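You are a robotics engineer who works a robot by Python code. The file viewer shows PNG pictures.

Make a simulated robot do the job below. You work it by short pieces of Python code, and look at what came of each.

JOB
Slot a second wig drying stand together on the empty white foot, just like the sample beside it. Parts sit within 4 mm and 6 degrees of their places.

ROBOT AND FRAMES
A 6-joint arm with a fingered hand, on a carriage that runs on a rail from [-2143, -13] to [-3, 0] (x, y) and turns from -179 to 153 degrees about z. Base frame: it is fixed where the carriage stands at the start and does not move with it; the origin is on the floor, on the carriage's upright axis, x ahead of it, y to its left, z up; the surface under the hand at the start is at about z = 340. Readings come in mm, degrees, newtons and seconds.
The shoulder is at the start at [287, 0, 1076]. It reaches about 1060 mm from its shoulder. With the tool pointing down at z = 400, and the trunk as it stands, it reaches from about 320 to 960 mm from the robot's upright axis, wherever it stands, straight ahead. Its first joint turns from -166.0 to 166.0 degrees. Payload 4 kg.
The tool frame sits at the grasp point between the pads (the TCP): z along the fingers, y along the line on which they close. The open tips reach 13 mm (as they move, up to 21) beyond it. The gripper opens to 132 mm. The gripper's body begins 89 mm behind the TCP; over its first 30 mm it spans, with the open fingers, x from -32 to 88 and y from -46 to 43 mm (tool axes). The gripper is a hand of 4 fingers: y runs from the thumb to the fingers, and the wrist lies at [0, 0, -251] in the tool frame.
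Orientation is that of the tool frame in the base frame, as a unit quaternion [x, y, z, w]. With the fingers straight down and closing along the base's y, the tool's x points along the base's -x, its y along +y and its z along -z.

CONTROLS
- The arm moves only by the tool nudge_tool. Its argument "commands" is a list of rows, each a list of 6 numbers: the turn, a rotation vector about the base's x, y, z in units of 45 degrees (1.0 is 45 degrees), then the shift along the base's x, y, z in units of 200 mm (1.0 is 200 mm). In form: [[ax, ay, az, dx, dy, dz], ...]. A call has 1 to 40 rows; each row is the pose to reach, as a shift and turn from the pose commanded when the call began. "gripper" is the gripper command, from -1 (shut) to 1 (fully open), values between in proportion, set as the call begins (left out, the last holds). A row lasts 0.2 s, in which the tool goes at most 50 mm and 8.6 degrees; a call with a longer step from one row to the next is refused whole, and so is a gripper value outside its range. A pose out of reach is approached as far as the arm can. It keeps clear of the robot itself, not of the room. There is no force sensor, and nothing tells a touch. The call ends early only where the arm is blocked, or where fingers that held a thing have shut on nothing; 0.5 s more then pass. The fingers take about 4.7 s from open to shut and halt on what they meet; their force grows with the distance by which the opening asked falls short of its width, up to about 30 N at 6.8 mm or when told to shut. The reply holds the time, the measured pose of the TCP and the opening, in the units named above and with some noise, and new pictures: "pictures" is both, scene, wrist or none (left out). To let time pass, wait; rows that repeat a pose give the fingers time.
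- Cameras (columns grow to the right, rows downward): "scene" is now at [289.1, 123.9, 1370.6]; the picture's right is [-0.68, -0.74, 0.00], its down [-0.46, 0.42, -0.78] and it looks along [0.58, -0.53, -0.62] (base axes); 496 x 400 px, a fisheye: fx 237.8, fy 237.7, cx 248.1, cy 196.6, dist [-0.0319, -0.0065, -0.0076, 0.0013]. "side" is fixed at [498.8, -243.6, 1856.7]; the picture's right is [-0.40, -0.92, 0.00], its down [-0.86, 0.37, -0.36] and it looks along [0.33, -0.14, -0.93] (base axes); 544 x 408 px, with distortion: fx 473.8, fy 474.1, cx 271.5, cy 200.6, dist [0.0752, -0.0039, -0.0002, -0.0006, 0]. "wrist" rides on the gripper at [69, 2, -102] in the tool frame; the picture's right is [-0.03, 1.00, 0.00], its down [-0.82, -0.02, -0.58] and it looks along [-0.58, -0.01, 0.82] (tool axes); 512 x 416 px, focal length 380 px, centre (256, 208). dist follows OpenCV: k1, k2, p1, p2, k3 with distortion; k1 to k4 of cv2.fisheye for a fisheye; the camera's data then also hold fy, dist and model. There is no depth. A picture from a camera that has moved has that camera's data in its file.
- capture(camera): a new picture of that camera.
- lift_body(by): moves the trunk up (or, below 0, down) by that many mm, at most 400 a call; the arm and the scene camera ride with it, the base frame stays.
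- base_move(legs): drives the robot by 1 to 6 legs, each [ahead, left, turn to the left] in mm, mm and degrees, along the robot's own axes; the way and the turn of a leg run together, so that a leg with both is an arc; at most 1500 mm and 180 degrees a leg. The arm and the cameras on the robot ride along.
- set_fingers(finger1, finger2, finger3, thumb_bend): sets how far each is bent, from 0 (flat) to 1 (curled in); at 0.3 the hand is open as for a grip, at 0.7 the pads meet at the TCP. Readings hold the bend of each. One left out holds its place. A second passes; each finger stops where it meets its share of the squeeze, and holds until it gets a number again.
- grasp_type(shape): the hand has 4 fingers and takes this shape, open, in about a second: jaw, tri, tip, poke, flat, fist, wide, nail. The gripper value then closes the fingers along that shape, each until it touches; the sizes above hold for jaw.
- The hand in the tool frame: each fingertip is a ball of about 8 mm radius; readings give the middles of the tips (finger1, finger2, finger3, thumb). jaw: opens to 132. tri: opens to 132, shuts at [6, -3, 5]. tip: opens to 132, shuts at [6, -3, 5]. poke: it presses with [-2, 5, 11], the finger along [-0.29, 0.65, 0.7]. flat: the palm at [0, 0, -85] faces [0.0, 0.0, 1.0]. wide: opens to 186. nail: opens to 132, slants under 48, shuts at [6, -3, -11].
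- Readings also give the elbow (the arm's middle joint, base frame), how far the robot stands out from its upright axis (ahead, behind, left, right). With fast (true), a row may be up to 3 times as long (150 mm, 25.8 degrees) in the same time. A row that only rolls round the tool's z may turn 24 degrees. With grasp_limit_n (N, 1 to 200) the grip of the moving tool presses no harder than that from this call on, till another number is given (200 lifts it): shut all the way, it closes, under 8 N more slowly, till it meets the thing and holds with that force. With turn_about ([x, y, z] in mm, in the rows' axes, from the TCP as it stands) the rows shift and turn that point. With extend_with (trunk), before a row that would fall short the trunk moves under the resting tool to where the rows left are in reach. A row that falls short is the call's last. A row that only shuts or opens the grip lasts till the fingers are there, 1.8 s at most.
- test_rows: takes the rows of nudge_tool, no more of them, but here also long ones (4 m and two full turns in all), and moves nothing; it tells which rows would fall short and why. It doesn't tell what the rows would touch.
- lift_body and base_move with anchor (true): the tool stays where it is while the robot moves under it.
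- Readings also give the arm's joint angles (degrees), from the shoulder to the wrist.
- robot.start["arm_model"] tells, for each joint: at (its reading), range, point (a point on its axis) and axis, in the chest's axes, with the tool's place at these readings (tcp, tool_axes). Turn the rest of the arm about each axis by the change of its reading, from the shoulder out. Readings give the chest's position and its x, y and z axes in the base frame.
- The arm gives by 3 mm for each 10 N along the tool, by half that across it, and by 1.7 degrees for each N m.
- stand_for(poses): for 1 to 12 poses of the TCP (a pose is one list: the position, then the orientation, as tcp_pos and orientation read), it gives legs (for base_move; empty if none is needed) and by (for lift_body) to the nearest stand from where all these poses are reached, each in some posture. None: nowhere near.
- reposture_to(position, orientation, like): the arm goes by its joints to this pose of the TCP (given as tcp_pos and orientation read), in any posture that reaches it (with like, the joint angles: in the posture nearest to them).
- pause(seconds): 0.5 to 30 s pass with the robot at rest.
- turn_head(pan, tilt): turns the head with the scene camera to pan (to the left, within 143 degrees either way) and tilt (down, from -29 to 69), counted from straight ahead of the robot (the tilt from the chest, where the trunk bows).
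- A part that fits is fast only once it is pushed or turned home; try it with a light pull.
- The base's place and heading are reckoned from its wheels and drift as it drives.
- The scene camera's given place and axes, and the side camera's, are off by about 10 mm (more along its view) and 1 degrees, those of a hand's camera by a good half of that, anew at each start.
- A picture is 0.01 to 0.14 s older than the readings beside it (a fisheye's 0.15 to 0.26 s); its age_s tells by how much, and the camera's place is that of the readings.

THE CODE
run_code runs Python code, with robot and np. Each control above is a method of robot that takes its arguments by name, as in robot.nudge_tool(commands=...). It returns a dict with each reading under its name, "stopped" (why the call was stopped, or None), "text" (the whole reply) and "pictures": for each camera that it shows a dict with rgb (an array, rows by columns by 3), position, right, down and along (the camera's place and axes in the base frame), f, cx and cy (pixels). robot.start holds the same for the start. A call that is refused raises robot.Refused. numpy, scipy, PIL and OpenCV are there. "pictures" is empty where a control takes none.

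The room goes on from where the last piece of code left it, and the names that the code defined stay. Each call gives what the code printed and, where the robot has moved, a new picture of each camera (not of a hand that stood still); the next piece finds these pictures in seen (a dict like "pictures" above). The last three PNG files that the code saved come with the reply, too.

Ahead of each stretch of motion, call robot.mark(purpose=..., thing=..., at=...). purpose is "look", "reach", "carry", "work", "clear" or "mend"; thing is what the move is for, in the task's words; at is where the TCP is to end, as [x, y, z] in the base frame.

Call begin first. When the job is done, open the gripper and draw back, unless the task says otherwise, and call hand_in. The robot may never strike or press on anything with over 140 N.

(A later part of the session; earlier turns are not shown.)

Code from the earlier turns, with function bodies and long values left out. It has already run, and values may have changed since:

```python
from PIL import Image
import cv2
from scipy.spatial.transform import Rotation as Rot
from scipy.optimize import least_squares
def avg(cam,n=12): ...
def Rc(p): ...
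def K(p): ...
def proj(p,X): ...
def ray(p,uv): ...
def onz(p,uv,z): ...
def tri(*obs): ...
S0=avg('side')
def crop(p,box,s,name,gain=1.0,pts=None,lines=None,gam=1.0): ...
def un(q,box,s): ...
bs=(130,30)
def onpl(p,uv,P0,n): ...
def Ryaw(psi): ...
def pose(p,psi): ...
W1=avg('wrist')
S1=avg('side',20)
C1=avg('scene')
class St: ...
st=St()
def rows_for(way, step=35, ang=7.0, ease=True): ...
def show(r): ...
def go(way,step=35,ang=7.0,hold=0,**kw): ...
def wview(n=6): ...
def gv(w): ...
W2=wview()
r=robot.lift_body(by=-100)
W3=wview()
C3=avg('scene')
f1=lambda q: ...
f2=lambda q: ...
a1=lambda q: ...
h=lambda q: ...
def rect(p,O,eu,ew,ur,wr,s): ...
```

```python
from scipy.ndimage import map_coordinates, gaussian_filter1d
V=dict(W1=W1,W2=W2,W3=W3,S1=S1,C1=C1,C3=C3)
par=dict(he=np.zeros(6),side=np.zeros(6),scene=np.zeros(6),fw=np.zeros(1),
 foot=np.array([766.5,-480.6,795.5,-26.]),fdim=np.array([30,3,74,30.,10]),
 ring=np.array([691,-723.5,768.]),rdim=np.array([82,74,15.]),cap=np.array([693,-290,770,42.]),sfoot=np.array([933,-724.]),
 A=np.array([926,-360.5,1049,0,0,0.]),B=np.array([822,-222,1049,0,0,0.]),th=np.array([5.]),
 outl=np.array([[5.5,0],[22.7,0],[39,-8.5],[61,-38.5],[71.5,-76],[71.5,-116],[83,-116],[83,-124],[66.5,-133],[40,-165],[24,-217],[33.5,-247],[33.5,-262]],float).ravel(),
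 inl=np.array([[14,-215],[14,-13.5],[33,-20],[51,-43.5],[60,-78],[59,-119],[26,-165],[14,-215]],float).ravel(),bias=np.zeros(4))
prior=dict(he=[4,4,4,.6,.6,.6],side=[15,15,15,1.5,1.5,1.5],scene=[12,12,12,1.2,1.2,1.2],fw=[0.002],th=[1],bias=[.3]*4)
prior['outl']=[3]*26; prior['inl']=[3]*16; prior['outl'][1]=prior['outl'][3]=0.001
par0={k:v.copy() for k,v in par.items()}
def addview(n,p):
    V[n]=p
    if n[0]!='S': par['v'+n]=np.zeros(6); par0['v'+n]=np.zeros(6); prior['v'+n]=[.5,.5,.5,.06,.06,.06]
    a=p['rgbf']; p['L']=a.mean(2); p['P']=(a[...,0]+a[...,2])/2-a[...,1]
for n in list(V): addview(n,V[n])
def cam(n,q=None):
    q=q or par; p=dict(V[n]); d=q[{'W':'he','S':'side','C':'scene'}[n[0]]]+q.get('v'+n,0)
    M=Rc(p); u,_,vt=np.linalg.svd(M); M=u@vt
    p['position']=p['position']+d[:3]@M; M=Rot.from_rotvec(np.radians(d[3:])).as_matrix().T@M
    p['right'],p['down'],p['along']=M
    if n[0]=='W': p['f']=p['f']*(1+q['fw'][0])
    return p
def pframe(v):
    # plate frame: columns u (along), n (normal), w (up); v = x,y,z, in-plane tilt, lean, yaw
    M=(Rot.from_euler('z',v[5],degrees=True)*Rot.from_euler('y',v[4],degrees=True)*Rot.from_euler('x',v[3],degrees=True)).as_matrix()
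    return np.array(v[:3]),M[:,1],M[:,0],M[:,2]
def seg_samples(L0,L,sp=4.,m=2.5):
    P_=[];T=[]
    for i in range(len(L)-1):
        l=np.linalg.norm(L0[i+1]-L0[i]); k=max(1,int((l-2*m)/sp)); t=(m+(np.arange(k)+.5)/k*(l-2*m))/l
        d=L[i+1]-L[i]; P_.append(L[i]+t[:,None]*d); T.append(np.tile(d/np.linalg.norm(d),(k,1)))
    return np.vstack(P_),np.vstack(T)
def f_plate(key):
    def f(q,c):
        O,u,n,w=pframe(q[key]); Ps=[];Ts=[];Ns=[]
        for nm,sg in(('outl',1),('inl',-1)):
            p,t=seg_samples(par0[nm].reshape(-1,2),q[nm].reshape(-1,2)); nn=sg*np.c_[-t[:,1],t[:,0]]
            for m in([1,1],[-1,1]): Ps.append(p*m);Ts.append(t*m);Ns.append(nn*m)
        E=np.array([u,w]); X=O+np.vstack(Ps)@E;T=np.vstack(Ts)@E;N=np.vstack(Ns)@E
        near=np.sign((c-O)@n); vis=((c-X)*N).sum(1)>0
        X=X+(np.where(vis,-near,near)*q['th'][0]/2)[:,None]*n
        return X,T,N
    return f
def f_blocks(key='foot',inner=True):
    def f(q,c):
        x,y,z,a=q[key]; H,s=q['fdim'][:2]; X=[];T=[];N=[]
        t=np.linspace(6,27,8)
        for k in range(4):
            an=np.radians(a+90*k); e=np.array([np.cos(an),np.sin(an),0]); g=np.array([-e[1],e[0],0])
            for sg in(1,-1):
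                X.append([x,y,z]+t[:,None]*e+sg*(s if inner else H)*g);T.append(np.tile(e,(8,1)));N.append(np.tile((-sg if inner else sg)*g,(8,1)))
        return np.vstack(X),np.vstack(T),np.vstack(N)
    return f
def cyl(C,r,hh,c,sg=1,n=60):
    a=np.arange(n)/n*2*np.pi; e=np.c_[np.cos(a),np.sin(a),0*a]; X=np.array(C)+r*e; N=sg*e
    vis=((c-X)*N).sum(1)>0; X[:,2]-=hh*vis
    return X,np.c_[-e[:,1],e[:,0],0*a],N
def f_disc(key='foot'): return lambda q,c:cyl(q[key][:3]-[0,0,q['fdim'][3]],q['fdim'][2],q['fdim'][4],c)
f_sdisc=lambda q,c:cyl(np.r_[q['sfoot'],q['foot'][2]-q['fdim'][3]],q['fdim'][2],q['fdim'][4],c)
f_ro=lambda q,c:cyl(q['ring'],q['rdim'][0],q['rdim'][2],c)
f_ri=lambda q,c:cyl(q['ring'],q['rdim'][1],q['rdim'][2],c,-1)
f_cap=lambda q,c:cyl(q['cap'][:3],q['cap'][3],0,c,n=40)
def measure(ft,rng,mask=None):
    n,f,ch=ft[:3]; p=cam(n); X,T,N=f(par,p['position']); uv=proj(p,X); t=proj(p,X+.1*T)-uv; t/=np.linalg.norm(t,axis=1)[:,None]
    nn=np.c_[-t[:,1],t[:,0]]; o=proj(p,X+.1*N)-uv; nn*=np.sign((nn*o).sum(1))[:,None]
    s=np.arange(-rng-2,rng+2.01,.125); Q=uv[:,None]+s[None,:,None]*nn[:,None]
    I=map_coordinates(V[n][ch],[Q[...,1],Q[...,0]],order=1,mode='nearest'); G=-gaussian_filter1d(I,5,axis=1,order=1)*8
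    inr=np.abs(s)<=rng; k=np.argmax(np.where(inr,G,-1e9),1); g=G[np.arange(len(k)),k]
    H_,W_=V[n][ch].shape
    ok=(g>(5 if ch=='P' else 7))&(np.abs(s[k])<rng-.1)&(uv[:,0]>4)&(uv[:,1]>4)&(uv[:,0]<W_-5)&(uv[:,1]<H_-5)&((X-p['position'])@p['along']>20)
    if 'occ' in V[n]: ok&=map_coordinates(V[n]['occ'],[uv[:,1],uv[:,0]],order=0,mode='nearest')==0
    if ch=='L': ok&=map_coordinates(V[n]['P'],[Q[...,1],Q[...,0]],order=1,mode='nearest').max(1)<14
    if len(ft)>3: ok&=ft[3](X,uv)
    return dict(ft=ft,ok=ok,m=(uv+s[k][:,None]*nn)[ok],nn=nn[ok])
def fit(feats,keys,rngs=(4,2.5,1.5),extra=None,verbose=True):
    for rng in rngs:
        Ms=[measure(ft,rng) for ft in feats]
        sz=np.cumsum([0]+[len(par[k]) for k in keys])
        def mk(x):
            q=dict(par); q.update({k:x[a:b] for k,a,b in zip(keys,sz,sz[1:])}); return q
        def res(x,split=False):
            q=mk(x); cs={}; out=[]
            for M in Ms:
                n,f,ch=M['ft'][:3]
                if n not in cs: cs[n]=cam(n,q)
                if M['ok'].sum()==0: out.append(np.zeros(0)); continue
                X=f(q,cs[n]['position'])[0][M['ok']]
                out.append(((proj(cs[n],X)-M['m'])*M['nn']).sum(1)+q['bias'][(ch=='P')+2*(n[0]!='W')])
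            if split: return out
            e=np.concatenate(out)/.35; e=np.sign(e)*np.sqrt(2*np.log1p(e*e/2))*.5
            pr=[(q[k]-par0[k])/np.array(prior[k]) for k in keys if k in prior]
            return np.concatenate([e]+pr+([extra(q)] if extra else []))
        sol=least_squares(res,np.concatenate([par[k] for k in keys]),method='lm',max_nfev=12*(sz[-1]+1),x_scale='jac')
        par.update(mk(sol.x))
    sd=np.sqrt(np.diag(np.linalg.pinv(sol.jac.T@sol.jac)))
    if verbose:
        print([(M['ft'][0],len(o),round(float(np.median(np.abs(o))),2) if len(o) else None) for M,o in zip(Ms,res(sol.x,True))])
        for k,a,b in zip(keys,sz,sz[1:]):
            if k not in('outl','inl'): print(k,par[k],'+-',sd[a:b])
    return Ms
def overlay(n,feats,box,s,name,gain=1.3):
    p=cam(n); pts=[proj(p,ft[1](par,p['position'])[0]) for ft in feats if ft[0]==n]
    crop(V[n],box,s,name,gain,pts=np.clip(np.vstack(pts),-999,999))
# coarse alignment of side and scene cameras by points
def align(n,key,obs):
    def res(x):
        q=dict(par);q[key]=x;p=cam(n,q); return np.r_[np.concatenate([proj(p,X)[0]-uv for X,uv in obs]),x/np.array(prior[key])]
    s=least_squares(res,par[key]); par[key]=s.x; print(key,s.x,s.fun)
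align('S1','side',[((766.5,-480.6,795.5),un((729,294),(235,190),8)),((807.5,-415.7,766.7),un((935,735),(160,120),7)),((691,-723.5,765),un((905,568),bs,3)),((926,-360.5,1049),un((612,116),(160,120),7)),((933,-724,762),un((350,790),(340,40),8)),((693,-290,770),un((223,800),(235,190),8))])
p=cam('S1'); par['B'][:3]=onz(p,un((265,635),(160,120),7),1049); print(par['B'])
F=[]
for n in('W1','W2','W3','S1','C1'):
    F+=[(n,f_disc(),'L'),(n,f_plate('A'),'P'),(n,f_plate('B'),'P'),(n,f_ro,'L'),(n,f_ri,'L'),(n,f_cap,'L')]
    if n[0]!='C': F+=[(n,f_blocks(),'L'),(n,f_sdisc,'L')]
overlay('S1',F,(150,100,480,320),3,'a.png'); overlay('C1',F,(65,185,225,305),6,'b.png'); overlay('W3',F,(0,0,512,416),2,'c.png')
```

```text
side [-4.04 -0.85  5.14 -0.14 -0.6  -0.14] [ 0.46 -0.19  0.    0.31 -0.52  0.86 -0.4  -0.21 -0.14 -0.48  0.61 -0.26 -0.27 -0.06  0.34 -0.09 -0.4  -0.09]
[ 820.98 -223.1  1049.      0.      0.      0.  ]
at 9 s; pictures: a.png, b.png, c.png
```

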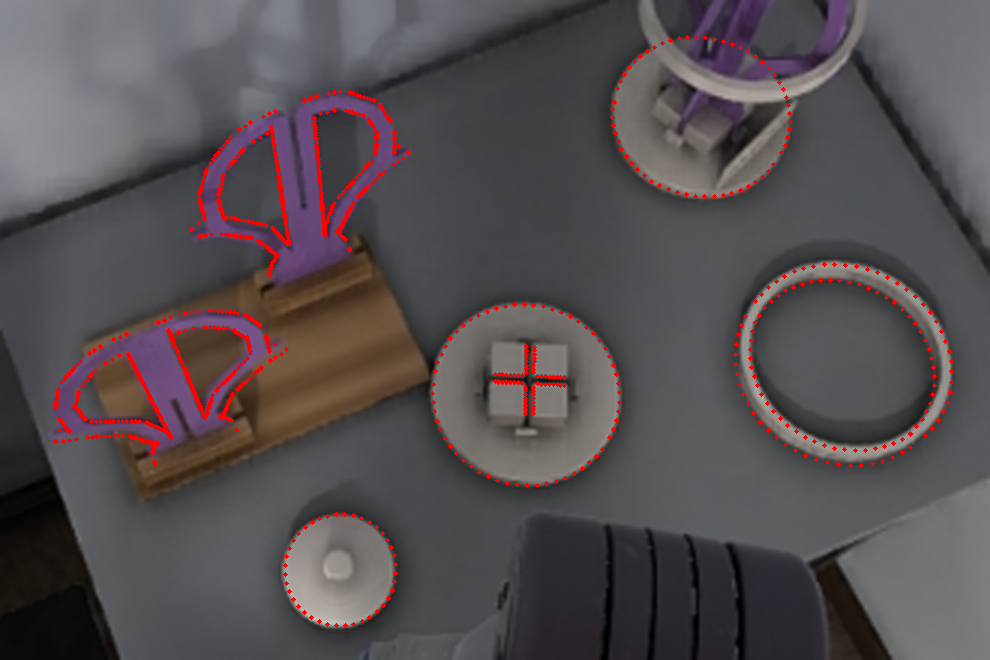

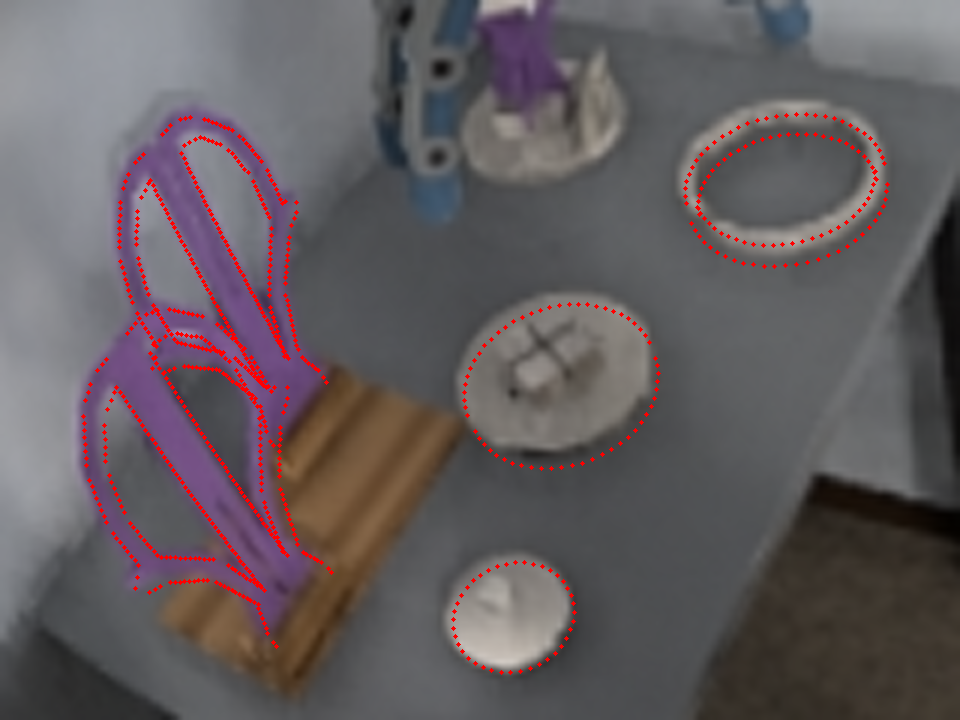

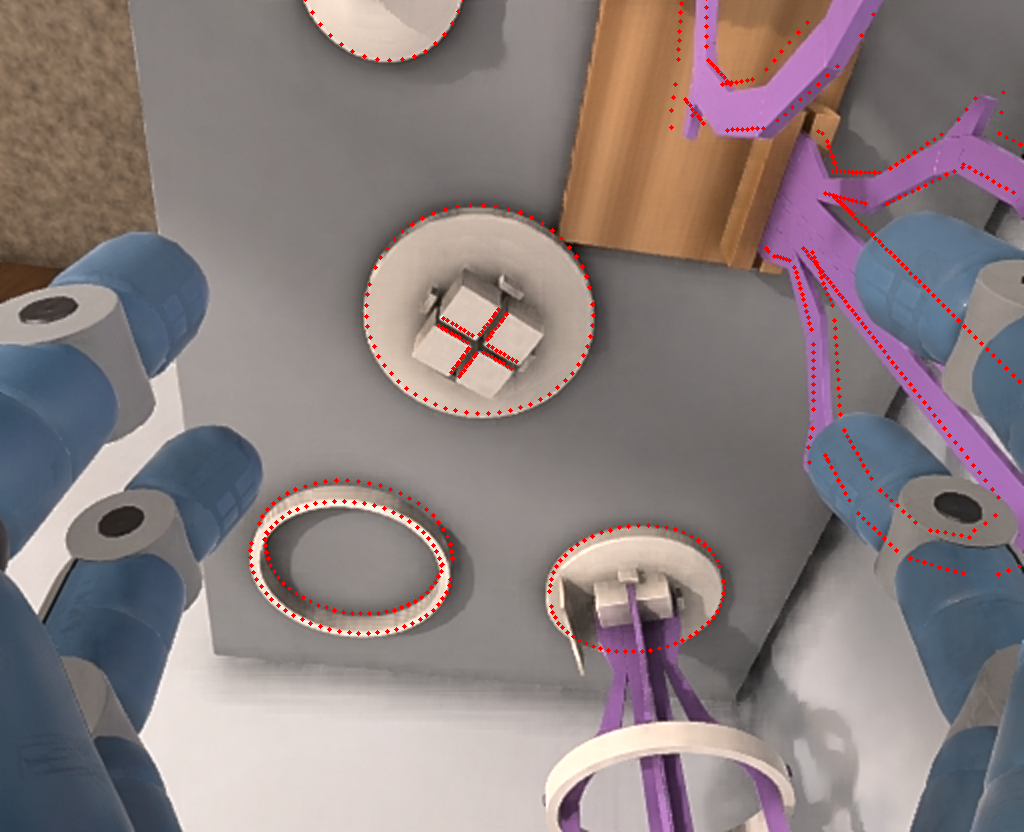

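```python
import time
def occ_blue(p):
    a=p['rgbf']; m=((a[...,2]-a[...,0]>12)&(a[...,1]>a[...,0]+4)).astype(np.uint8)
    p['occ']=cv2.dilate(cv2.morphologyEx(m,cv2.MORPH_OPEN,np.ones((3,3))),np.ones((7,7)))
for n in('W1','W2','W3'): occ_blue(V[n])
par['B']=np.array([821,-223,1049,0,-2.0,0]); par['A'][4]=1.5
t0=time.time()
fit([f for f in F if f[0]=='C1' and f[2]=='L'],['scene'],(4,3),verbose=False)
fit([f for f in F if f[2]=='L'],['he','side','scene','foot','fdim','ring','rdim','cap','sfoot','vW1','vW2','vW3'],(3,2),verbose=False)
fit([f for f in F if f[2]=='P'],['A','B'],(6,4),verbose=False)
print(time.time()-t0)
KEYS=['he','side','scene','foot','fdim','ring','rdim','cap','sfoot','vW1','vW2','vW3','A','B','th','outl','inl','bias']
Ms=fit(F,KEYS,(3,1.5))
print(par['outl'].reshape(-1,2).T,par['inl'].reshape(-1,2).T,time.time()-t0)
overlay('W1',F,(0,0,512,416),2,'a.png');overlay('W2',F,(0,0,512,416),2,'b.png');overlay('W3',F,(0,0,512,416),2,'c.png')
```

```text
6.9645607471466064
code13:97: RuntimeWarning: invalid value encountered in sqrt
  sd=np.sqrt(np.diag(np.linalg.pinv(sol.jac.T@sol.jac)))
[('W1', 53, 0.07), ('W1', 313, 0.1), ('W1', 180, 0.16), ('W1', 52, 0.07), ('W1', 58, 0.08), ('W1', 40, 0.17), ('W1', 64, 0.1), ('W1', 50, 0.1), ('W2', 50, 0.11), ('W2', 273, 0.11), ('W2', 42, 0.17), ('W2', 53, 0.07), ('W2', 52, 0.09), ('W2', 11, 0.07), ('W2', 64, 0.07), ('W2', 40, 0.1), ('W3', 55, 0.11), ('W3', 162, 0.11), ('W3', 60, 0.1), ('W3', 53, 0.06), ('W3', 53, 0.09), ('W3', 15, 0.06), ('W3', 64, 0.05), ('W3', 42, 0.09), ('S1', 60, 0.14), ('S1', 294, 0.08), ('S1', 283, 0.09), ('S1', 56, 0.09), ('S1', 55, 0.07), ('S1', 40, 0.09), ('S1', 64, 0.13), ('S1', 45, 0.16), ('C1', 52, 0.21), ('C1', 235, 0.17), ('C1', 235, 0.08), ('C1', 58, 0.21), ('C1', 59, 0.26), ('C1', 40, 0.11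)]
he [-0.59 -2.87 -1.28 -0.3  -0.21  0.12] +- [2.3  2.72 3.17 0.08 0.22 0.3 ]
side [ 0.17  0.45 -4.69 -0.07 -0.68  0.31] +- [2.75 2.64 4.35 0.1  0.16 0.34]
scene [-0.89 -2.62 -0.86 -0.52  0.38 -0.08] +- [5.04 4.4  3.89 0.15 0.3  0.28]
foot [ 764.52 -482.52  793.65  -25.96] +- [1.3  1.37 4.32 0.44]
fdim [30.    2.69 74.93 27.29 10.97] +- [ nan 0.21 0.38 0.47 0.72]
ring [ 687.96 -726.57  771.3 ] +- [1.38 1.34 4.44]
rdim [81.55 74.1  15.65] +- [0.42 0.39 0.58]
cap [ 691.   -288.67  770.68   42.54] +- [2.13 1.66 4.38 0.27]
sfoot [ 929.03 -727.75] +- [1.87 2.2 ]
vW1 [-0.06 -0.11  0.13  0.04 -0.03  0.03] +- [0.5  0.47 0.44 0.05 0.05 0.04]
vW2 [-0.23  0.24 -0.11 -0.05 -0.02 -0.01] +- [0.39 0.38 0.37 0.04 0.04 0.04]
vW3 [ 0.28 -0.17 -0.05  0.01  0.05 -0.02] +- [0.39 0.4  0.4  0.04 0.04 0.04]
A [ 926.82 -363.21 1046.16   -0.04    1.33    0.24] +- [2.04 2.2  3.93 0.1  0.14 0.37]
B [ 821.15 -222.58 1046.18    0.09   -1.59    0.13] +- [2.55 2.09 3.95 0.11 0.12 0.38]
th [3.82] +- [0.14]
bias [ 0.14 -0.01  0.01  0.06] +- [0.13 0.08 0.08 0.04]
[[   5.5    23.54   40.08   62.33   72.42   72.38   85.12   84.1    66.4    40.24   24.29   34.19   33.85]
 [  -0.     -0.     -8.07  -37.04  -75.95 -115.8  -116.06 -122.25 -131.21 -166.54 -212.35 -247.05 -262.01]] [[  13.77   13.98   32.24   51.59   60.55   59.42   24.98   14.63]
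 [-215.    -11.47  -17.83  -43.65  -77.42 -119.49 -164.38 -215.12]] 39.39006781578064
at 9 s; pictures: a.png, b.png, c.png
```

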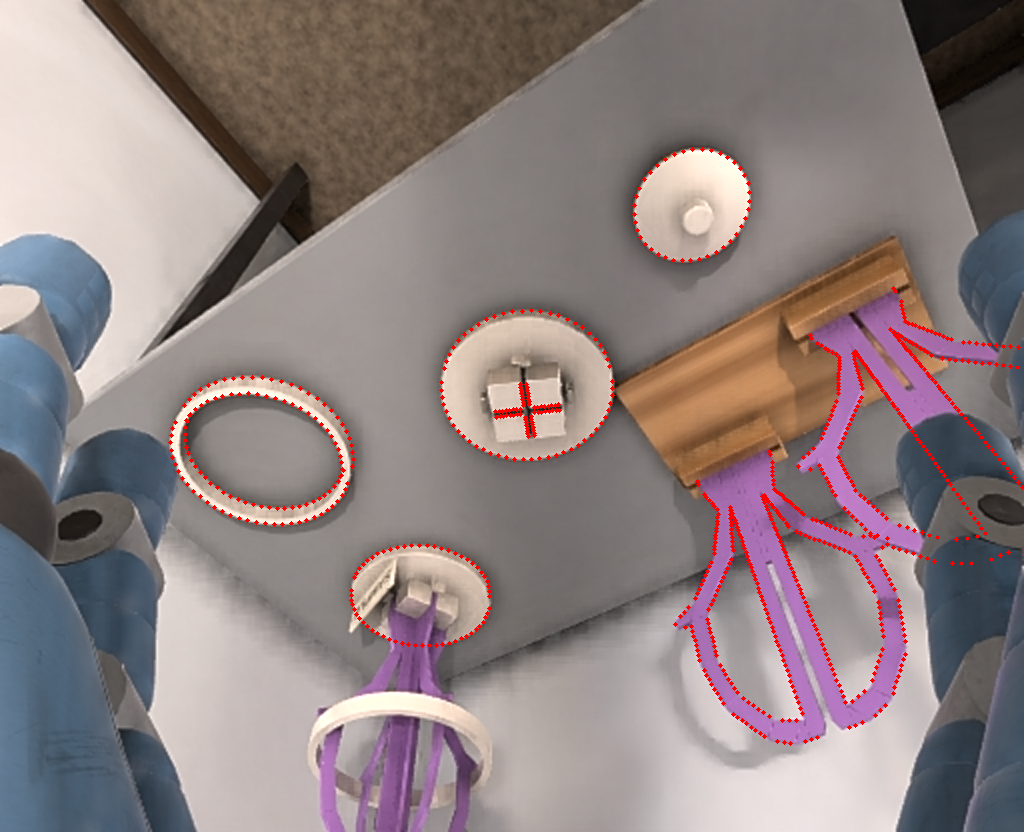

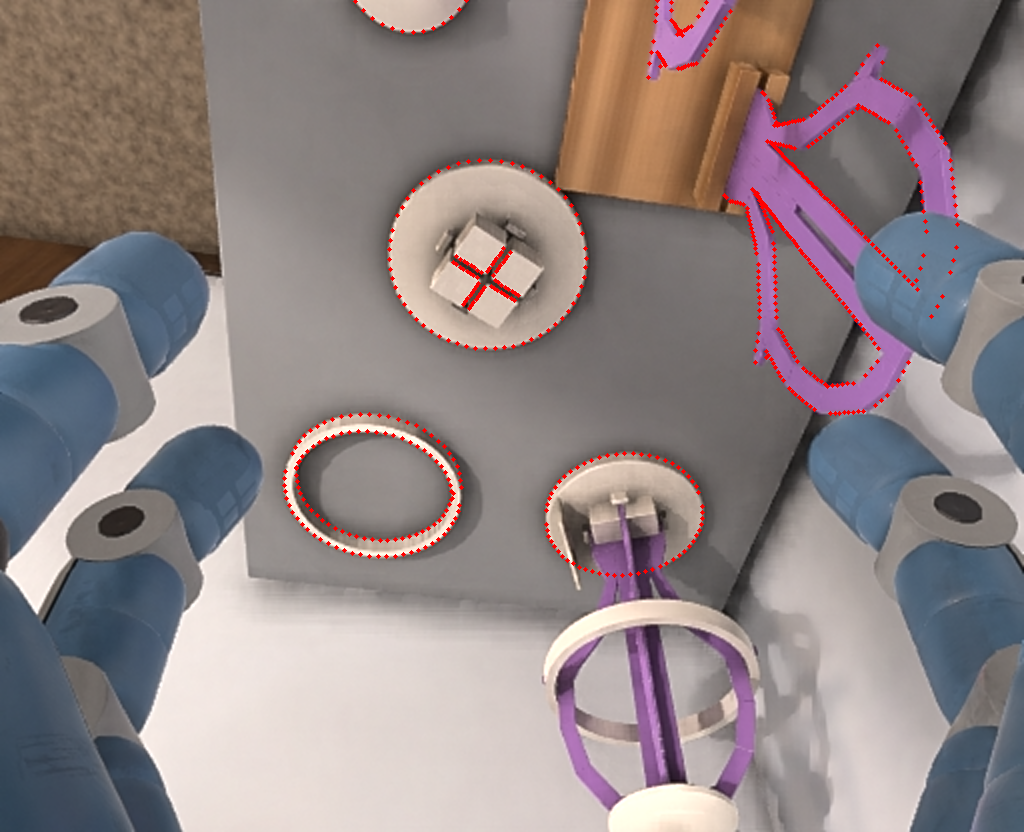

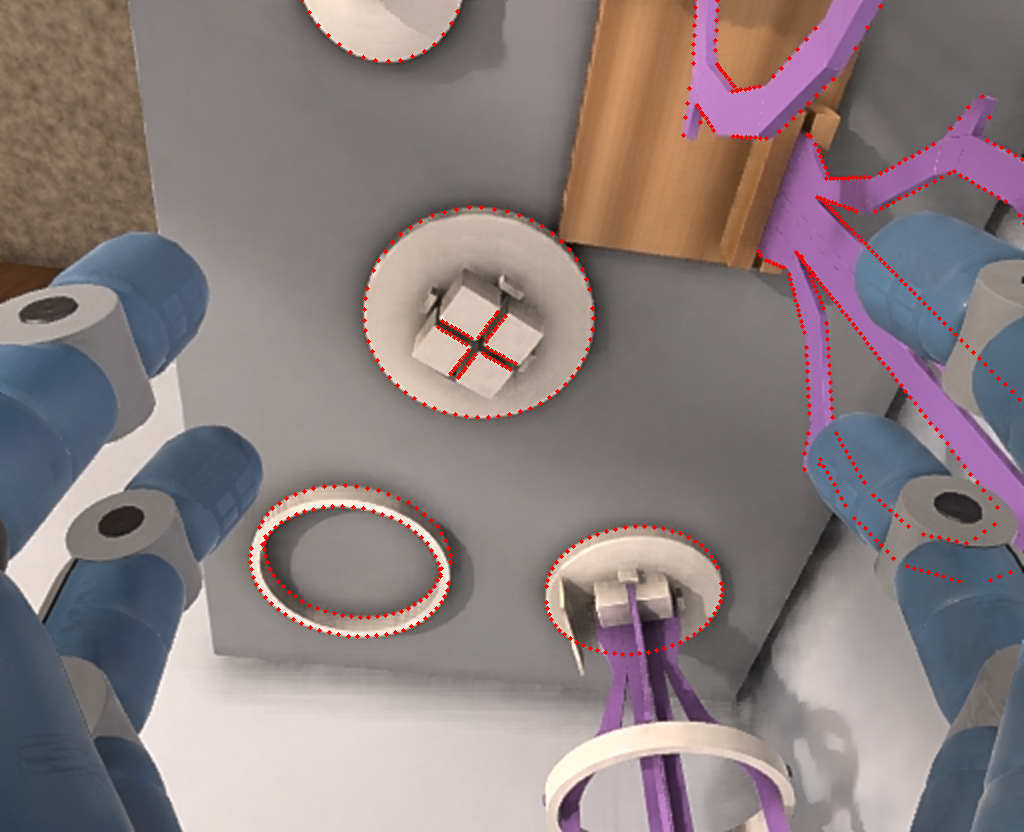

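```python
cs=[];Ms_=[]
for n in('W1','W2','W3'):
    p=V[n];R=Rot.from_quat(p['q']); cs.append(R.inv().apply(p['position']-p['tcp'])); Ms_.append(R.inv().apply(Rc(p))); print(cs[-1],Ms_[-1].ravel()*100)
CT=np.mean(cs,0); u_,_,vt_=np.linalg.svd(np.mean(Ms_,0)); MT=u_@vt_
def toolpose(n):
    p=V[n]; u_,_,vt_=np.linalg.svd(Rc(p)); R=(u_@vt_).T@MT; return p['position']-R@CT,R
def tips_nom(y): return np.array([[18,y,5],[-18,y,5],[-18,-y,5],[18,-y,5]],float)
W1['tn']=tips_nom(73.95);W2['tn']=W3['tn']=tips_nom(58.1)
def circ(C,r,c,n=40):
    d=C-c;D=np.linalg.norm(d);d=d/D;e=np.cross(d,[.3,.2,1]);e/=np.linalg.norm(e);g=np.cross(d,e);a=np.arange(n)/n*2*np.pi
    N=np.cos(a)[:,None]*e+np.sin(a)[:,None]*g
    return C+r/np.sqrt(1-r*r/D/D)*N,np.cross(d,N),N
ims=[]
for n in('W1','W2'):
    p=cam(n);t,R=toolpose(n); pts=np.vstack([proj(p,circ(t+R@c,8,p['position'])[0]) for c in V[n]['tn']])
    crop(V[n],(0,90,512,310),3,n+'.png',1.3,pts=pts)
```

```text
[  69.06   -0.88 -102.2 ] [ -2.45  99.98  -0.06 -81.56  -2.03 -57.84 -57.83  -1.36  81.57]
[  68.41    1.8  -102.09] [ -2.48  99.98   0.22 -81.71  -1.9  -57.62 -57.61  -1.6   81.73]
[  69.19    0.49 -102.  ] [ -2.48  99.97   0.1  -81.54  -1.96 -57.86 -57.85  -1.51  81.55]
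at 9 s; pictures: W1.png, W2.png
```

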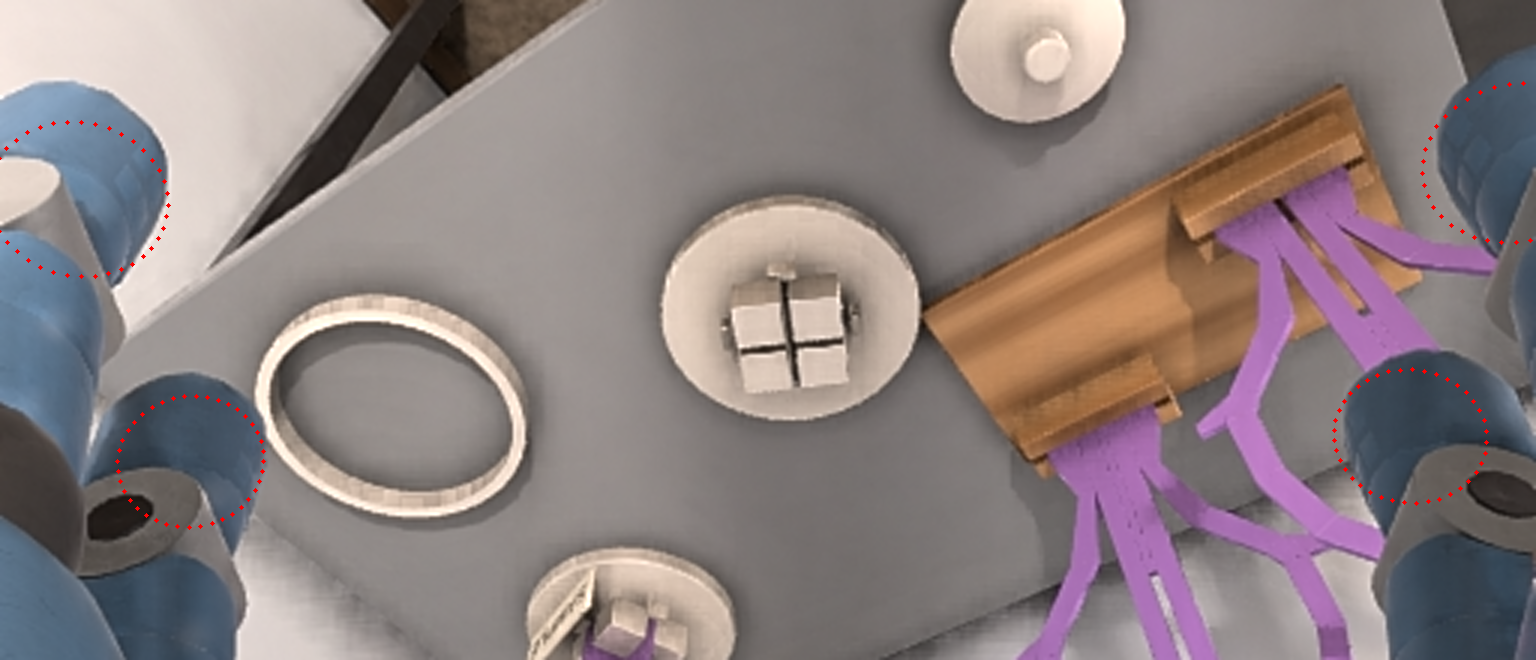

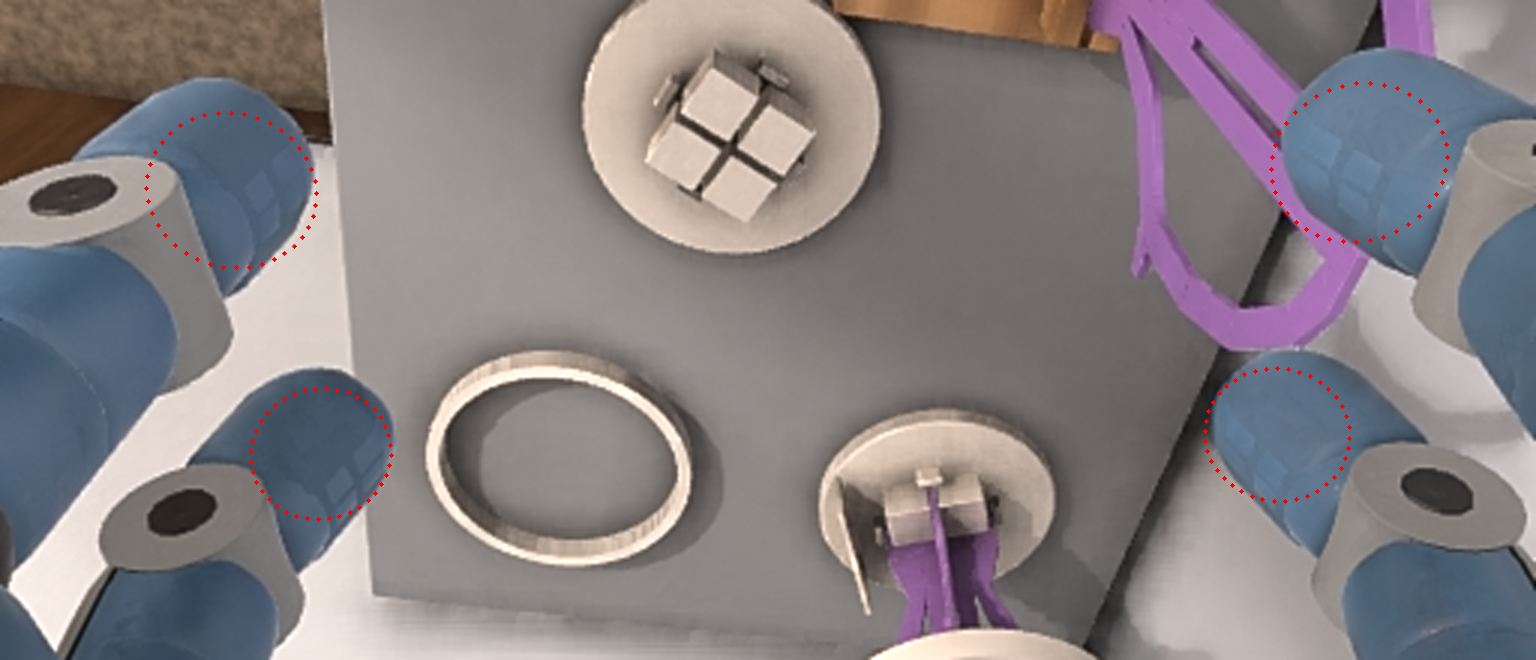

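```python
CT=np.array([69,2,-102.])
for n in('W1','W2','W3'):
    t,R=toolpose(n); print(t-V[n]['tcp'],t-V[n]['cp'],np.degrees((Rot.from_matrix(R)*V[n]['cR'].inv()).as_rotvec()))
def Rt(psi,th,roll=0): return Ryaw(psi)*Rot.from_euler('x',roll,degrees=True)*Rot.from_euler('y',th,degrees=True)
O,u,n_,w=pframe(par['A']); RA=Rt(-90,15)
gA=O+9*u-13*w-RA.apply([0,0,5]); print(gA)
r=go([((880,-340,1095),Rt(-88,12)),(gA+[0,0,38],RA)],gripper=gv(40))
addview('W4',wview()); occ_blue(V['W4'])
F4=[('W4',f_disc(),'L'),('W4',f_plate('A'),'P'),('W4',f_plate('B'),'P'),('W4',f_blocks(),'L')]
overlay('W4',F4,(0,0,512,416),2,'a.png')
```

```text
[-1.42 -2.32  0.25] [-1.42 -2.32  0.55] [ 0.04 -0.08  0.01]
[-0.27 -0.44 -0.04] [-2.07 -0.94 -0.84] [0.08 0.25 0.06]
[-1.52 -0.19  0.08] [-2.42 -1.69  0.58] [-0.06 -0.    0.14]
[ 926.48 -355.51 1037.99]
{'stopped': None, 'clock': 10.2, 'tcp_pos': [929.6, -357.2, 1075.8], 'orientation': [0.701, 0.701, 0.091, -0.092], 'gripper_width': 40.8, 'bend': [0.6, 0.6, 0.6, 0.56], 'fingertips': [[17.8, 24.4, 5.2], [-18.1, 23.4, 4.6], [-18.0, -24.3, 5.4], [17.7, -29.6, 4.8]], 'joint angles': [-10.2, 59.3, 0.0, 36.8, 13.8, 89.6, -22.7], 'chest position': [220.1, -137.8, 1135.3]}
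cmd [ 926.48 -355.51 1075.99] err [ 3.12 -1.69 -0.19] [-0.13  0.08  0.01]
at 10 s; pictures: scene, wrist, side, a.png
```

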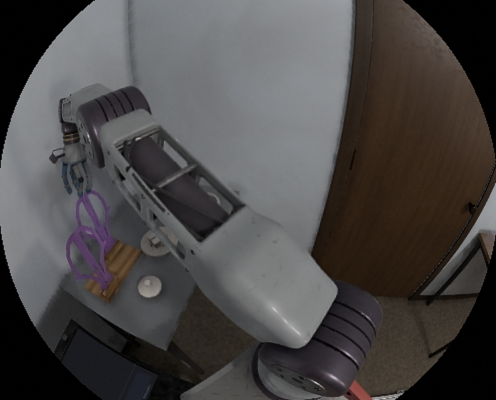

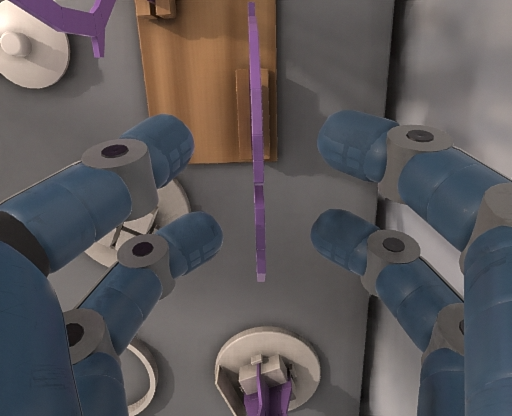

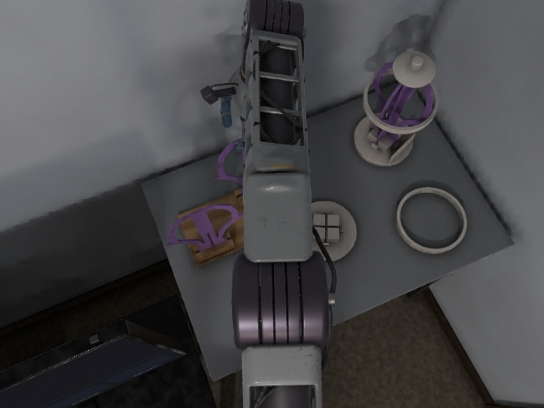

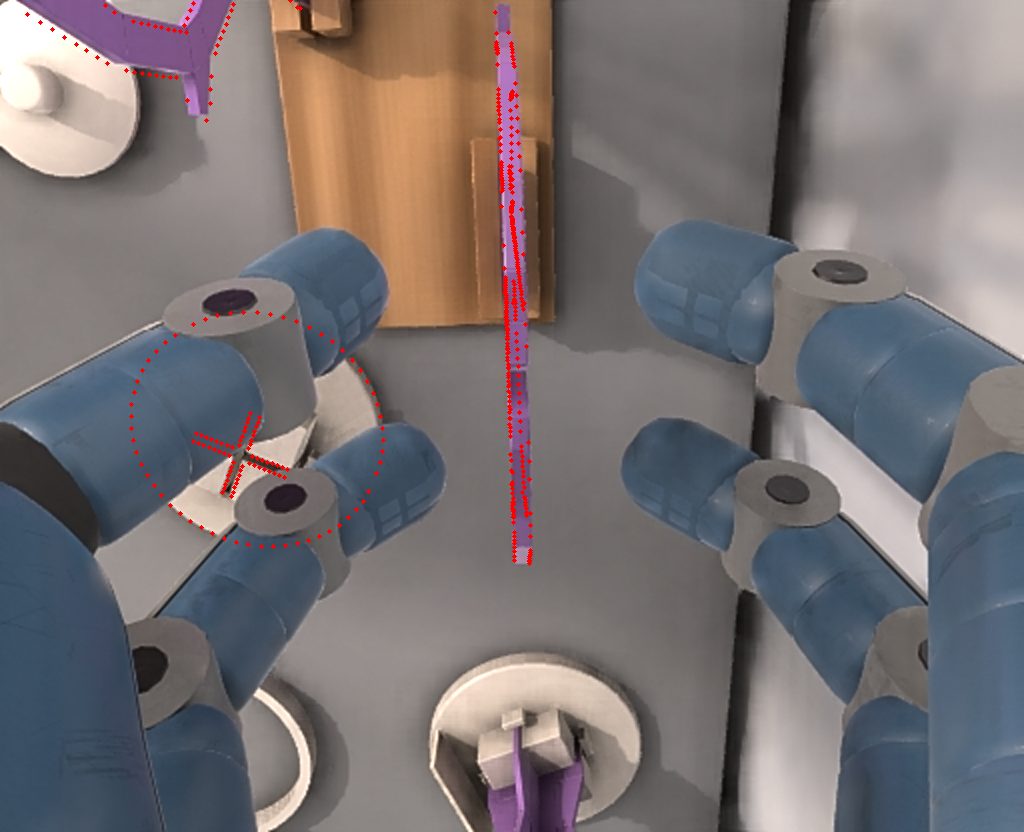

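```python
par['len']=np.array([280.]);par0['len']=par['len'].copy();prior['len']=[4]
def outl(q):
    L=q['outl'].reshape(-1,2); return np.vstack([L,[[L[-1,0],-q['len'][0]],[6,-q['len'][0]]]])
def f_pl2(key):
    def f(q,c):
        O,u,n,w=pframe(q[key]) if isinstance(key,str) else key(q); Ps=[];Ts=[];Ns=[]
        for L0,L,sg in((outl(par0),outl(q),1),(par0['inl'].reshape(-1,2),q['inl'].reshape(-1,2),-1)):
            p,t=seg_samples(L0,L,3.,1.5); nn=sg*np.c_[-t[:,1],t[:,0]]
            for m in([1,1],[-1,1]): Ps.append(p*m);Ts.append(t*m);Ns.append(nn*m)
        E=np.array([u,w]); X=O+np.vstack(Ps)@E;T=np.vstack(Ts)@E;N=np.vstack(Ns)@E; d=q['th'][0]/2*n
        return np.vstack([X+d,X-d]),np.vstack([T,T]),np.vstack([N+n,N-n])
    return f
def plmask(p,key,S=4):
    O,u,n,w=pframe(par[key]) if isinstance(key,str) else key(par); E=np.array([u,w]); d=par['th'][0]/2*n
    L=outl(par); out=np.vstack([L,(L*[-1,1])[::-1]]); I=par['inl'].reshape(-1,2); H_,W_=p['rgb'].shape[:2]
    pj=lambda X:(np.clip((proj(p,X)+.5)*S-.5,-8000,8000)*16).round().astype(np.int32)
    M=np.zeros((H_*S,W_*S),np.uint8)
    for s in(1,-1):
        m=np.zeros_like(M); cv2.fillPoly(m,[pj(O+out@E+s*d)],1,shift=4)
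        for J in(I,I*[-1,1]): cv2.fillPoly(m,[pj(O+J@E+s*d)],0,shift=4)
        M|=m
    for J in(out,I,I*[-1,1]):
        a=pj(O+J@E+d);b=pj(O+J@E-d)
        for i in range(len(J)): cv2.fillPoly(M,[np.array([a[i-1],a[i],b[i],b[i-1]])],1,shift=4)
    return M
def plate_ft(n,key,others=(),zmin=-1e9):
    f=f_pl2(key)
    def flt(X,uv):
        p=cam(n); _,T,N=f(par,p['position']); t=proj(p,X+.1*T)-uv; t/=np.linalg.norm(t,axis=1)[:,None]
        nn=np.c_[-t[:,1],t[:,0]]; nn*=np.sign((nn*(proj(p,X+.1*N)-uv)).sum(1))[:,None]
        M=plmask(p,key); at=lambda M,q:map_coordinates(M,[(q[:,1]+.5)*4-.5,(q[:,0]+.5)*4-.5],order=0,mode='nearest')>0
        O,u,nv,w=pframe(par[key]) if isinstance(key,str) else key(par)
        Nf=np.outer(N@nv,nv); D=p['position']-X
        ok=(((D*Nf).sum(1)>0)!=((D*(N-Nf)).sum(1)>0))&(X[:,2]>zmin)
        for s in(.5,1.5,3): ok&=~at(M,uv+s*nn)
        ok&=at(M,uv-1.2*nn)
        for k in others:
            M=plmask(p,k)
            for s in(-1,1,3): ok&=~at(M,uv+s*nn)
        return ok
    return (n,f,'P',flt)
F4=[plate_ft('W4','A',zmin=795),plate_ft('W4','B',zmin=795),('W4',f_cap,'L'),('W4',f_sdisc,'L'),('W4',f_disc(),'L',lambda X,uv:(uv[:,0]>172)&(uv[:,1]<210)&(uv[:,1]>178))]
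prior['fdim']=[1,1,3,3,3]
fit(F4,['vW4'],(5,3))
FA=[f for f in F]+F4
Ms=fit(FA,KEYS+['vW4'],(2,))
overlay('W4',F4,(0,0,512,416),2,'a.png')
t,R=toolpose('W4');print(t,V['W4']['tcp'])
p=robot.capture(camera='wrist')['pictures']['wrist'];print(p['position'],V['W4']['position'])
```

```text
[('W4', 267, 0.26), ('W4', 51, 0.14), ('W4', 17, 0.34), ('W4', 40, 0.54), ('W4', 4, 2.29)]
vW4 [-0.39  1.37  0.92  0.05  0.16 -0.03] +- [0.09 0.2  0.22 0.03 0.02 0.03]
[('W1', 53, 0.08), ('W1', 312, 0.11), ('W1', 180, 0.19), ('W1', 52, 0.11), ('W1', 58, 0.12), ('W1', 40, 0.09), ('W1', 64, 0.11), ('W1', 50, 0.12), ('W2', 51, 0.13), ('W2', 275, 0.12), ('W2', 42, 0.14), ('W2', 53, 0.11), ('W2', 52, 0.12), ('W2', 11, 0.09), ('W2', 64, 0.09), ('W2', 40, 0.12), ('W3', 58, 0.12), ('W3', 169, 0.13), ('W3', 60, 0.14), ('W3', 52, 0.12), ('W3', 53, 0.1), ('W3', 15, 0.07), ('W3', 64, 0.09), ('W3', 43, 0.1), ('S1', 60, 0.13), ('S1', 294, 0.09), ('S1', 284, 0.12), ('S1', 56, 0.11), ('S1', 55, 0.11), ('S1', 40, 0.09), ('S1', 64, 0.13), ('S1', 46, 0.16), ('C1', 60, 0.27), ('C1', 238, 0.18), ('C1', 236, 0.1), ('C1', 59, 0.24), ('C1', 59, 0.24), ('C1', 40, 0.12), ('W4', 259, 0.18), ('W4', 51, 0.1), ('W4', 17, 0.21), ('W4', 39, 0.25), ('W4', 1, 2.15)]
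he [-1.79 -0.15 -3.45 -0.28 -0.12 -0.03] +- [1.78 1.91 2.22 0.08 0.15 0.21]
side [ 1.81 -0.85 -6.29 -0.09 -0.74  0.16] +- [2.28 2.41 3.24 0.09 0.12 0.24]
scene [ 0.12 -5.61 -0.19 -0.48  0.26 -0.15] +- [4.04 3.42 3.26 0.15 0.23 0.22]
foot [ 764.09 -482.84  798.3   -25.81] +- [1.1  1.03 2.73 0.35]
fdim [30.    2.67 74.7  27.1  11.28] +- [1.   0.2  0.29 0.44 0.64]
ring [ 688.41 -726.49  776.03] +- [1.09 1.08 2.88]
rdim [81.32 73.91 15.66] +- [0.33 0.32 0.57]
cap [ 690.29 -289.63  775.35   42.4 ] +- [1.58 1.28 2.72 0.23]
sfoot [ 928.91 -727.12] +- [1.39 1.49]
vW1 [-0.18 -0.12  0.16  0.04 -0.04  0.05] +- [0.49 0.47 0.44 0.05 0.05 0.04]
vW2 [-0.09  0.26 -0.26 -0.04 -0.03 -0.01] +- [0.34 0.37 0.36 0.04 0.04 0.04]
vW3 [ 0.35 -0.19 -0.36 -0.01  0.04 -0.  ] +- [0.34 0.37 0.35 0.04 0.04 0.04]
A [ 925.96 -363.47 1049.74    0.01    1.46    0.37] +- [1.6  1.49 2.52 0.09 0.1  0.24]
B [ 820.07 -223.45 1049.58    0.1    -1.57    0.3 ] +- [1.93 1.42 2.51 0.11 0.11 0.27]
th [4.05] +- [0.09]
bias [0.14 0.06 0.01 0.08] +- [0.12 0.08 0.08 0.04]
vW4 [-0.1   0.04  0.4   0.02  0.03 -0.04] +- [0.42 0.46 0.45 0.05 0.05 0.05]
[ 927.08 -356.64 1074.91] [ 929.6 -357.2 1075.8]
[ 929.  -316.4 1191.3] [ 929.  -316.4 1191.3]
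at 10 s; pictures: a.png
```

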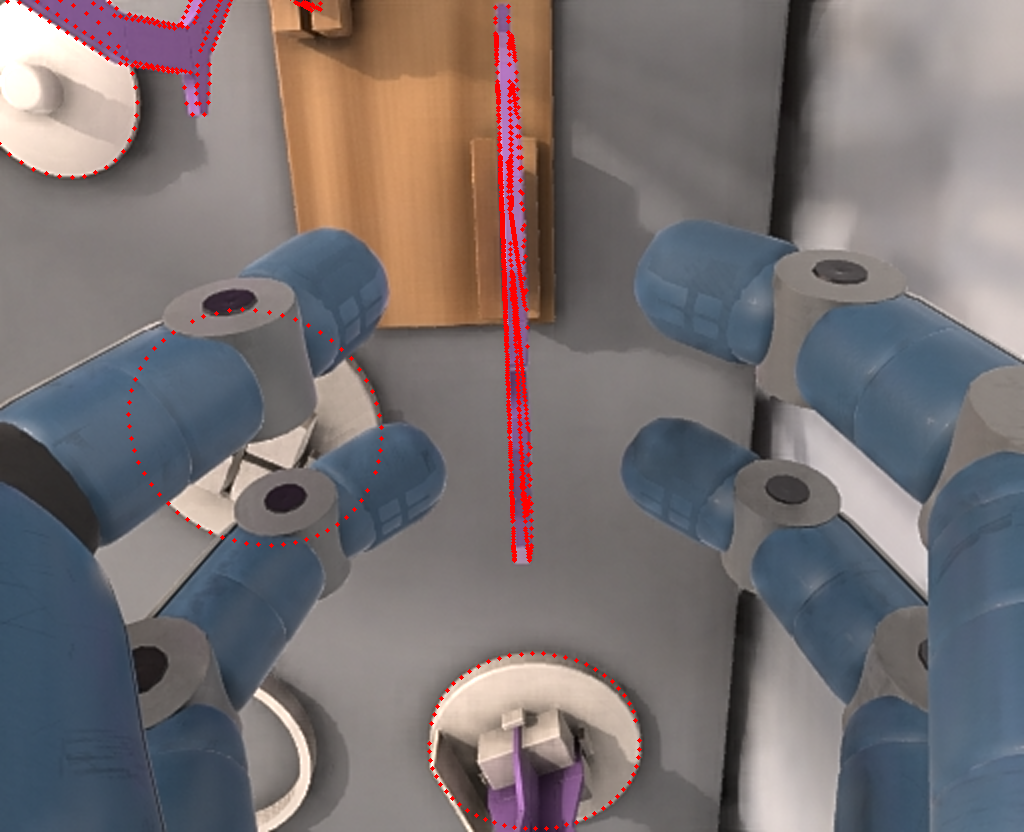

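```python
CT=np.array([69.2,1.0,-101.8])
for n in V:
    if n[0]=='W': a=V[n]['rgbf']; V[n]['Bl']=a[...,2]-a[...,0]
V['W4']['tn']=tips_nom(24.3)[:3]
par['tip']=np.array([0,0,0,8.]);par0['tip']=par['tip'].copy();prior['tip']=[.7,1.0,.7,1]
def f_tips(n):
    t,R=toolpose(n)
    def f(q,c):
        o=[circ(t+R@(x+q['tip'][:3]),q['tip'][3],c,72) for x in V[n]['tn']]
        return [np.vstack([k[i] for k in o]) for i in range(3)]
    return f
# inner-edge columns of the tips
def inner(n):
    p=cam(n);t,R=toolpose(n);out=[]
    for x in V[n]['tn']:
        uv=proj(p,circ(t+R@x,8,p['position'],360)[0]); sg=-np.sign(x[1]); k=np.argmax(sg*uv[:,0]); c0,r0=uv[k]
        best=[]
        for row in range(int(r0)-14,int(r0)+12):
            s=np.arange(-10,10,.1); I=map_coordinates(V[n]['Bl'],[row+0*s,c0+sg*s],order=1); g=gaussian_filter1d(I,8,order=1); best.append(s[np.argmin(g)])
        rr=np.arange(-14,12)+int(r0)-r0; co=np.polyfit(rr,best,2); rm=-co[1]/2/co[0]
        out.append((round(c0,1),round(sg*np.polyval(co,rm),2),round(rm,1)))
    return np.array(out)
for n in('W1','W2','W3','W4'): print(n,inner(n).tolist())
```

```text
W1 [[471.9, 6.91, -2.3], [443.0, 4.69, 3.0], [91.3, -2.99, 2.9], [60.8, -5.66, -2.2]]
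W2 [[421.4, 5.52, -2.7], [399.7, 3.83, 2.7], [132.6, -1.61, 2.5], [108.9, -5.09, -1.3]]
W3 [[419.3, 9.33, -6.4], [397.8, 5.9, -0.9], [131.0, -0.1, 1.3], [107.2, -3.47, -2.5]]
W4 [[315.4, 1.26, -0.9], [309.0, 1.12, 4.0], [221.2, 1.29, 3.4]]
at 10 s; pictures: none, as the robot has not moved
```

```python
CT=np.array([69.2,0.6,-101.8])
O,u,n_,w=pframe(par['A'])
gA=O+9*u-13*w-RA.apply([0,0,5])+[-0.8,1.2,-1.0]; print(gA)
r=go([(gA,RA)],step=14,gripper=gv(18))
def snap(n,k=6):
    p=wview(k); addview(n,p); occ_blue(p); p['Bl']=p['rgbf'][...,2]-p['rgbf'][...,0]; t,R=toolpose(n); print(n,'tool',t,'err',t-st.p,np.degrees((Rot.from_matrix(R)*st.R.inv()).as_rotvec()))
snap('W5')
overlay('W5',[plate_ft('W5','A')],(0,0,512,416),2,'a.png')
```

```text
[ 924.77 -354.56 1040.58]
{'stopped': None, 'clock': 11.5, 'tcp_pos': [924.9, -355.6, 1041.6], 'orientation': [0.701, 0.701, 0.092, -0.091], 'gripper_width': 14.9, 'bend': [0.68, 0.68, 0.67, 0.65], 'fingertips': [[17.9, 12.9, 3.6], [-18.3, 11.7, 3.7], [-18.8, -13.3, 5.2], [17.8, -14.7, 4.1]], 'joint angles': [-10.3, 58.8, 0.0, 43.0, 13.9, 83.9, -24.0], 'chest position': [220.3, -137.9, 1135.2]}
cmd [ 924.77 -354.56 1040.58] err [ 0.13 -1.04  1.02] [-0.13 -0.08 -0.01]
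W5 tool [ 925.66 -356.48 1039.92] err [ 0.89 -1.92 -0.66] [-0.09 -0.16  0.04]
at 11 s; pictures: scene, wrist, side, a.png
```

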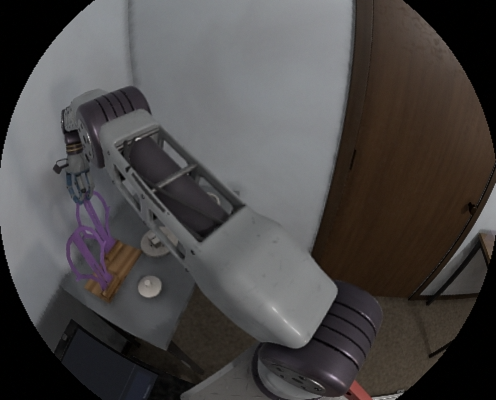

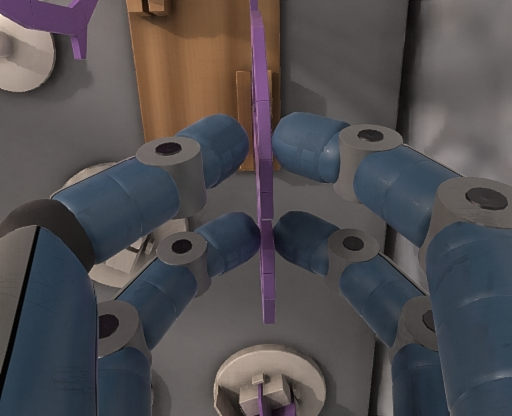

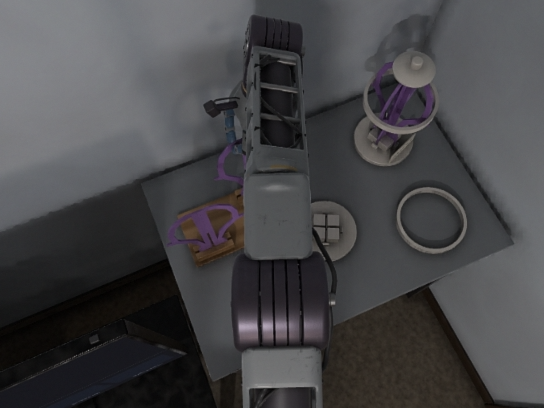

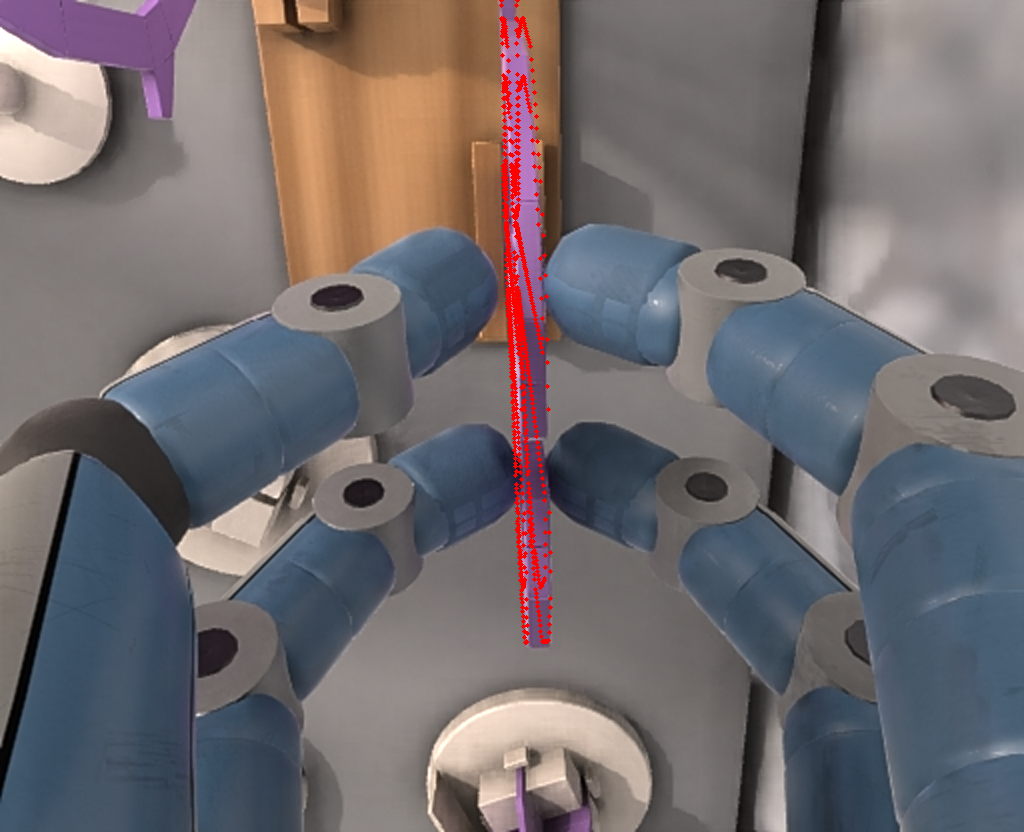

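```python
r=go([(st.p,st.R)],gripper=-1)
snap('W6')
crop(V['W6'],(156,0,376,340),3,'a.png',1.3)
```

```text
{'stopped': None, 'clock': 12.9, 'tcp_pos': [924.9, -355.6, 1041.4], 'orientation': [0.701, 0.701, 0.092, -0.091], 'gripper_width': 0.9, 'bend': [0.71, 0.71, 0.71, 0.7], 'fingertips': [[18.3, 6.4, 3.8], [-18.3, 7.4, 3.7], [-17.6, -6.9, 3.4], [18.1, -6.5, 4.0]], 'joint angles': [-10.3, 58.8, 0.0, 43.1, 13.9, 83.9, -24.0], 'chest position': [220.3, -137.9, 1135.2]}
cmd [ 924.77 -354.56 1040.58] err [ 0.13 -1.04  0.82] [-0.13 -0.08 -0.01]
W6 tool [ 925.63 -356.47 1039.72] err [ 0.87 -1.91 -0.86] [-0.09 -0.15  0.03]
at 13 s; pictures: scene, wrist, side, a.png
```

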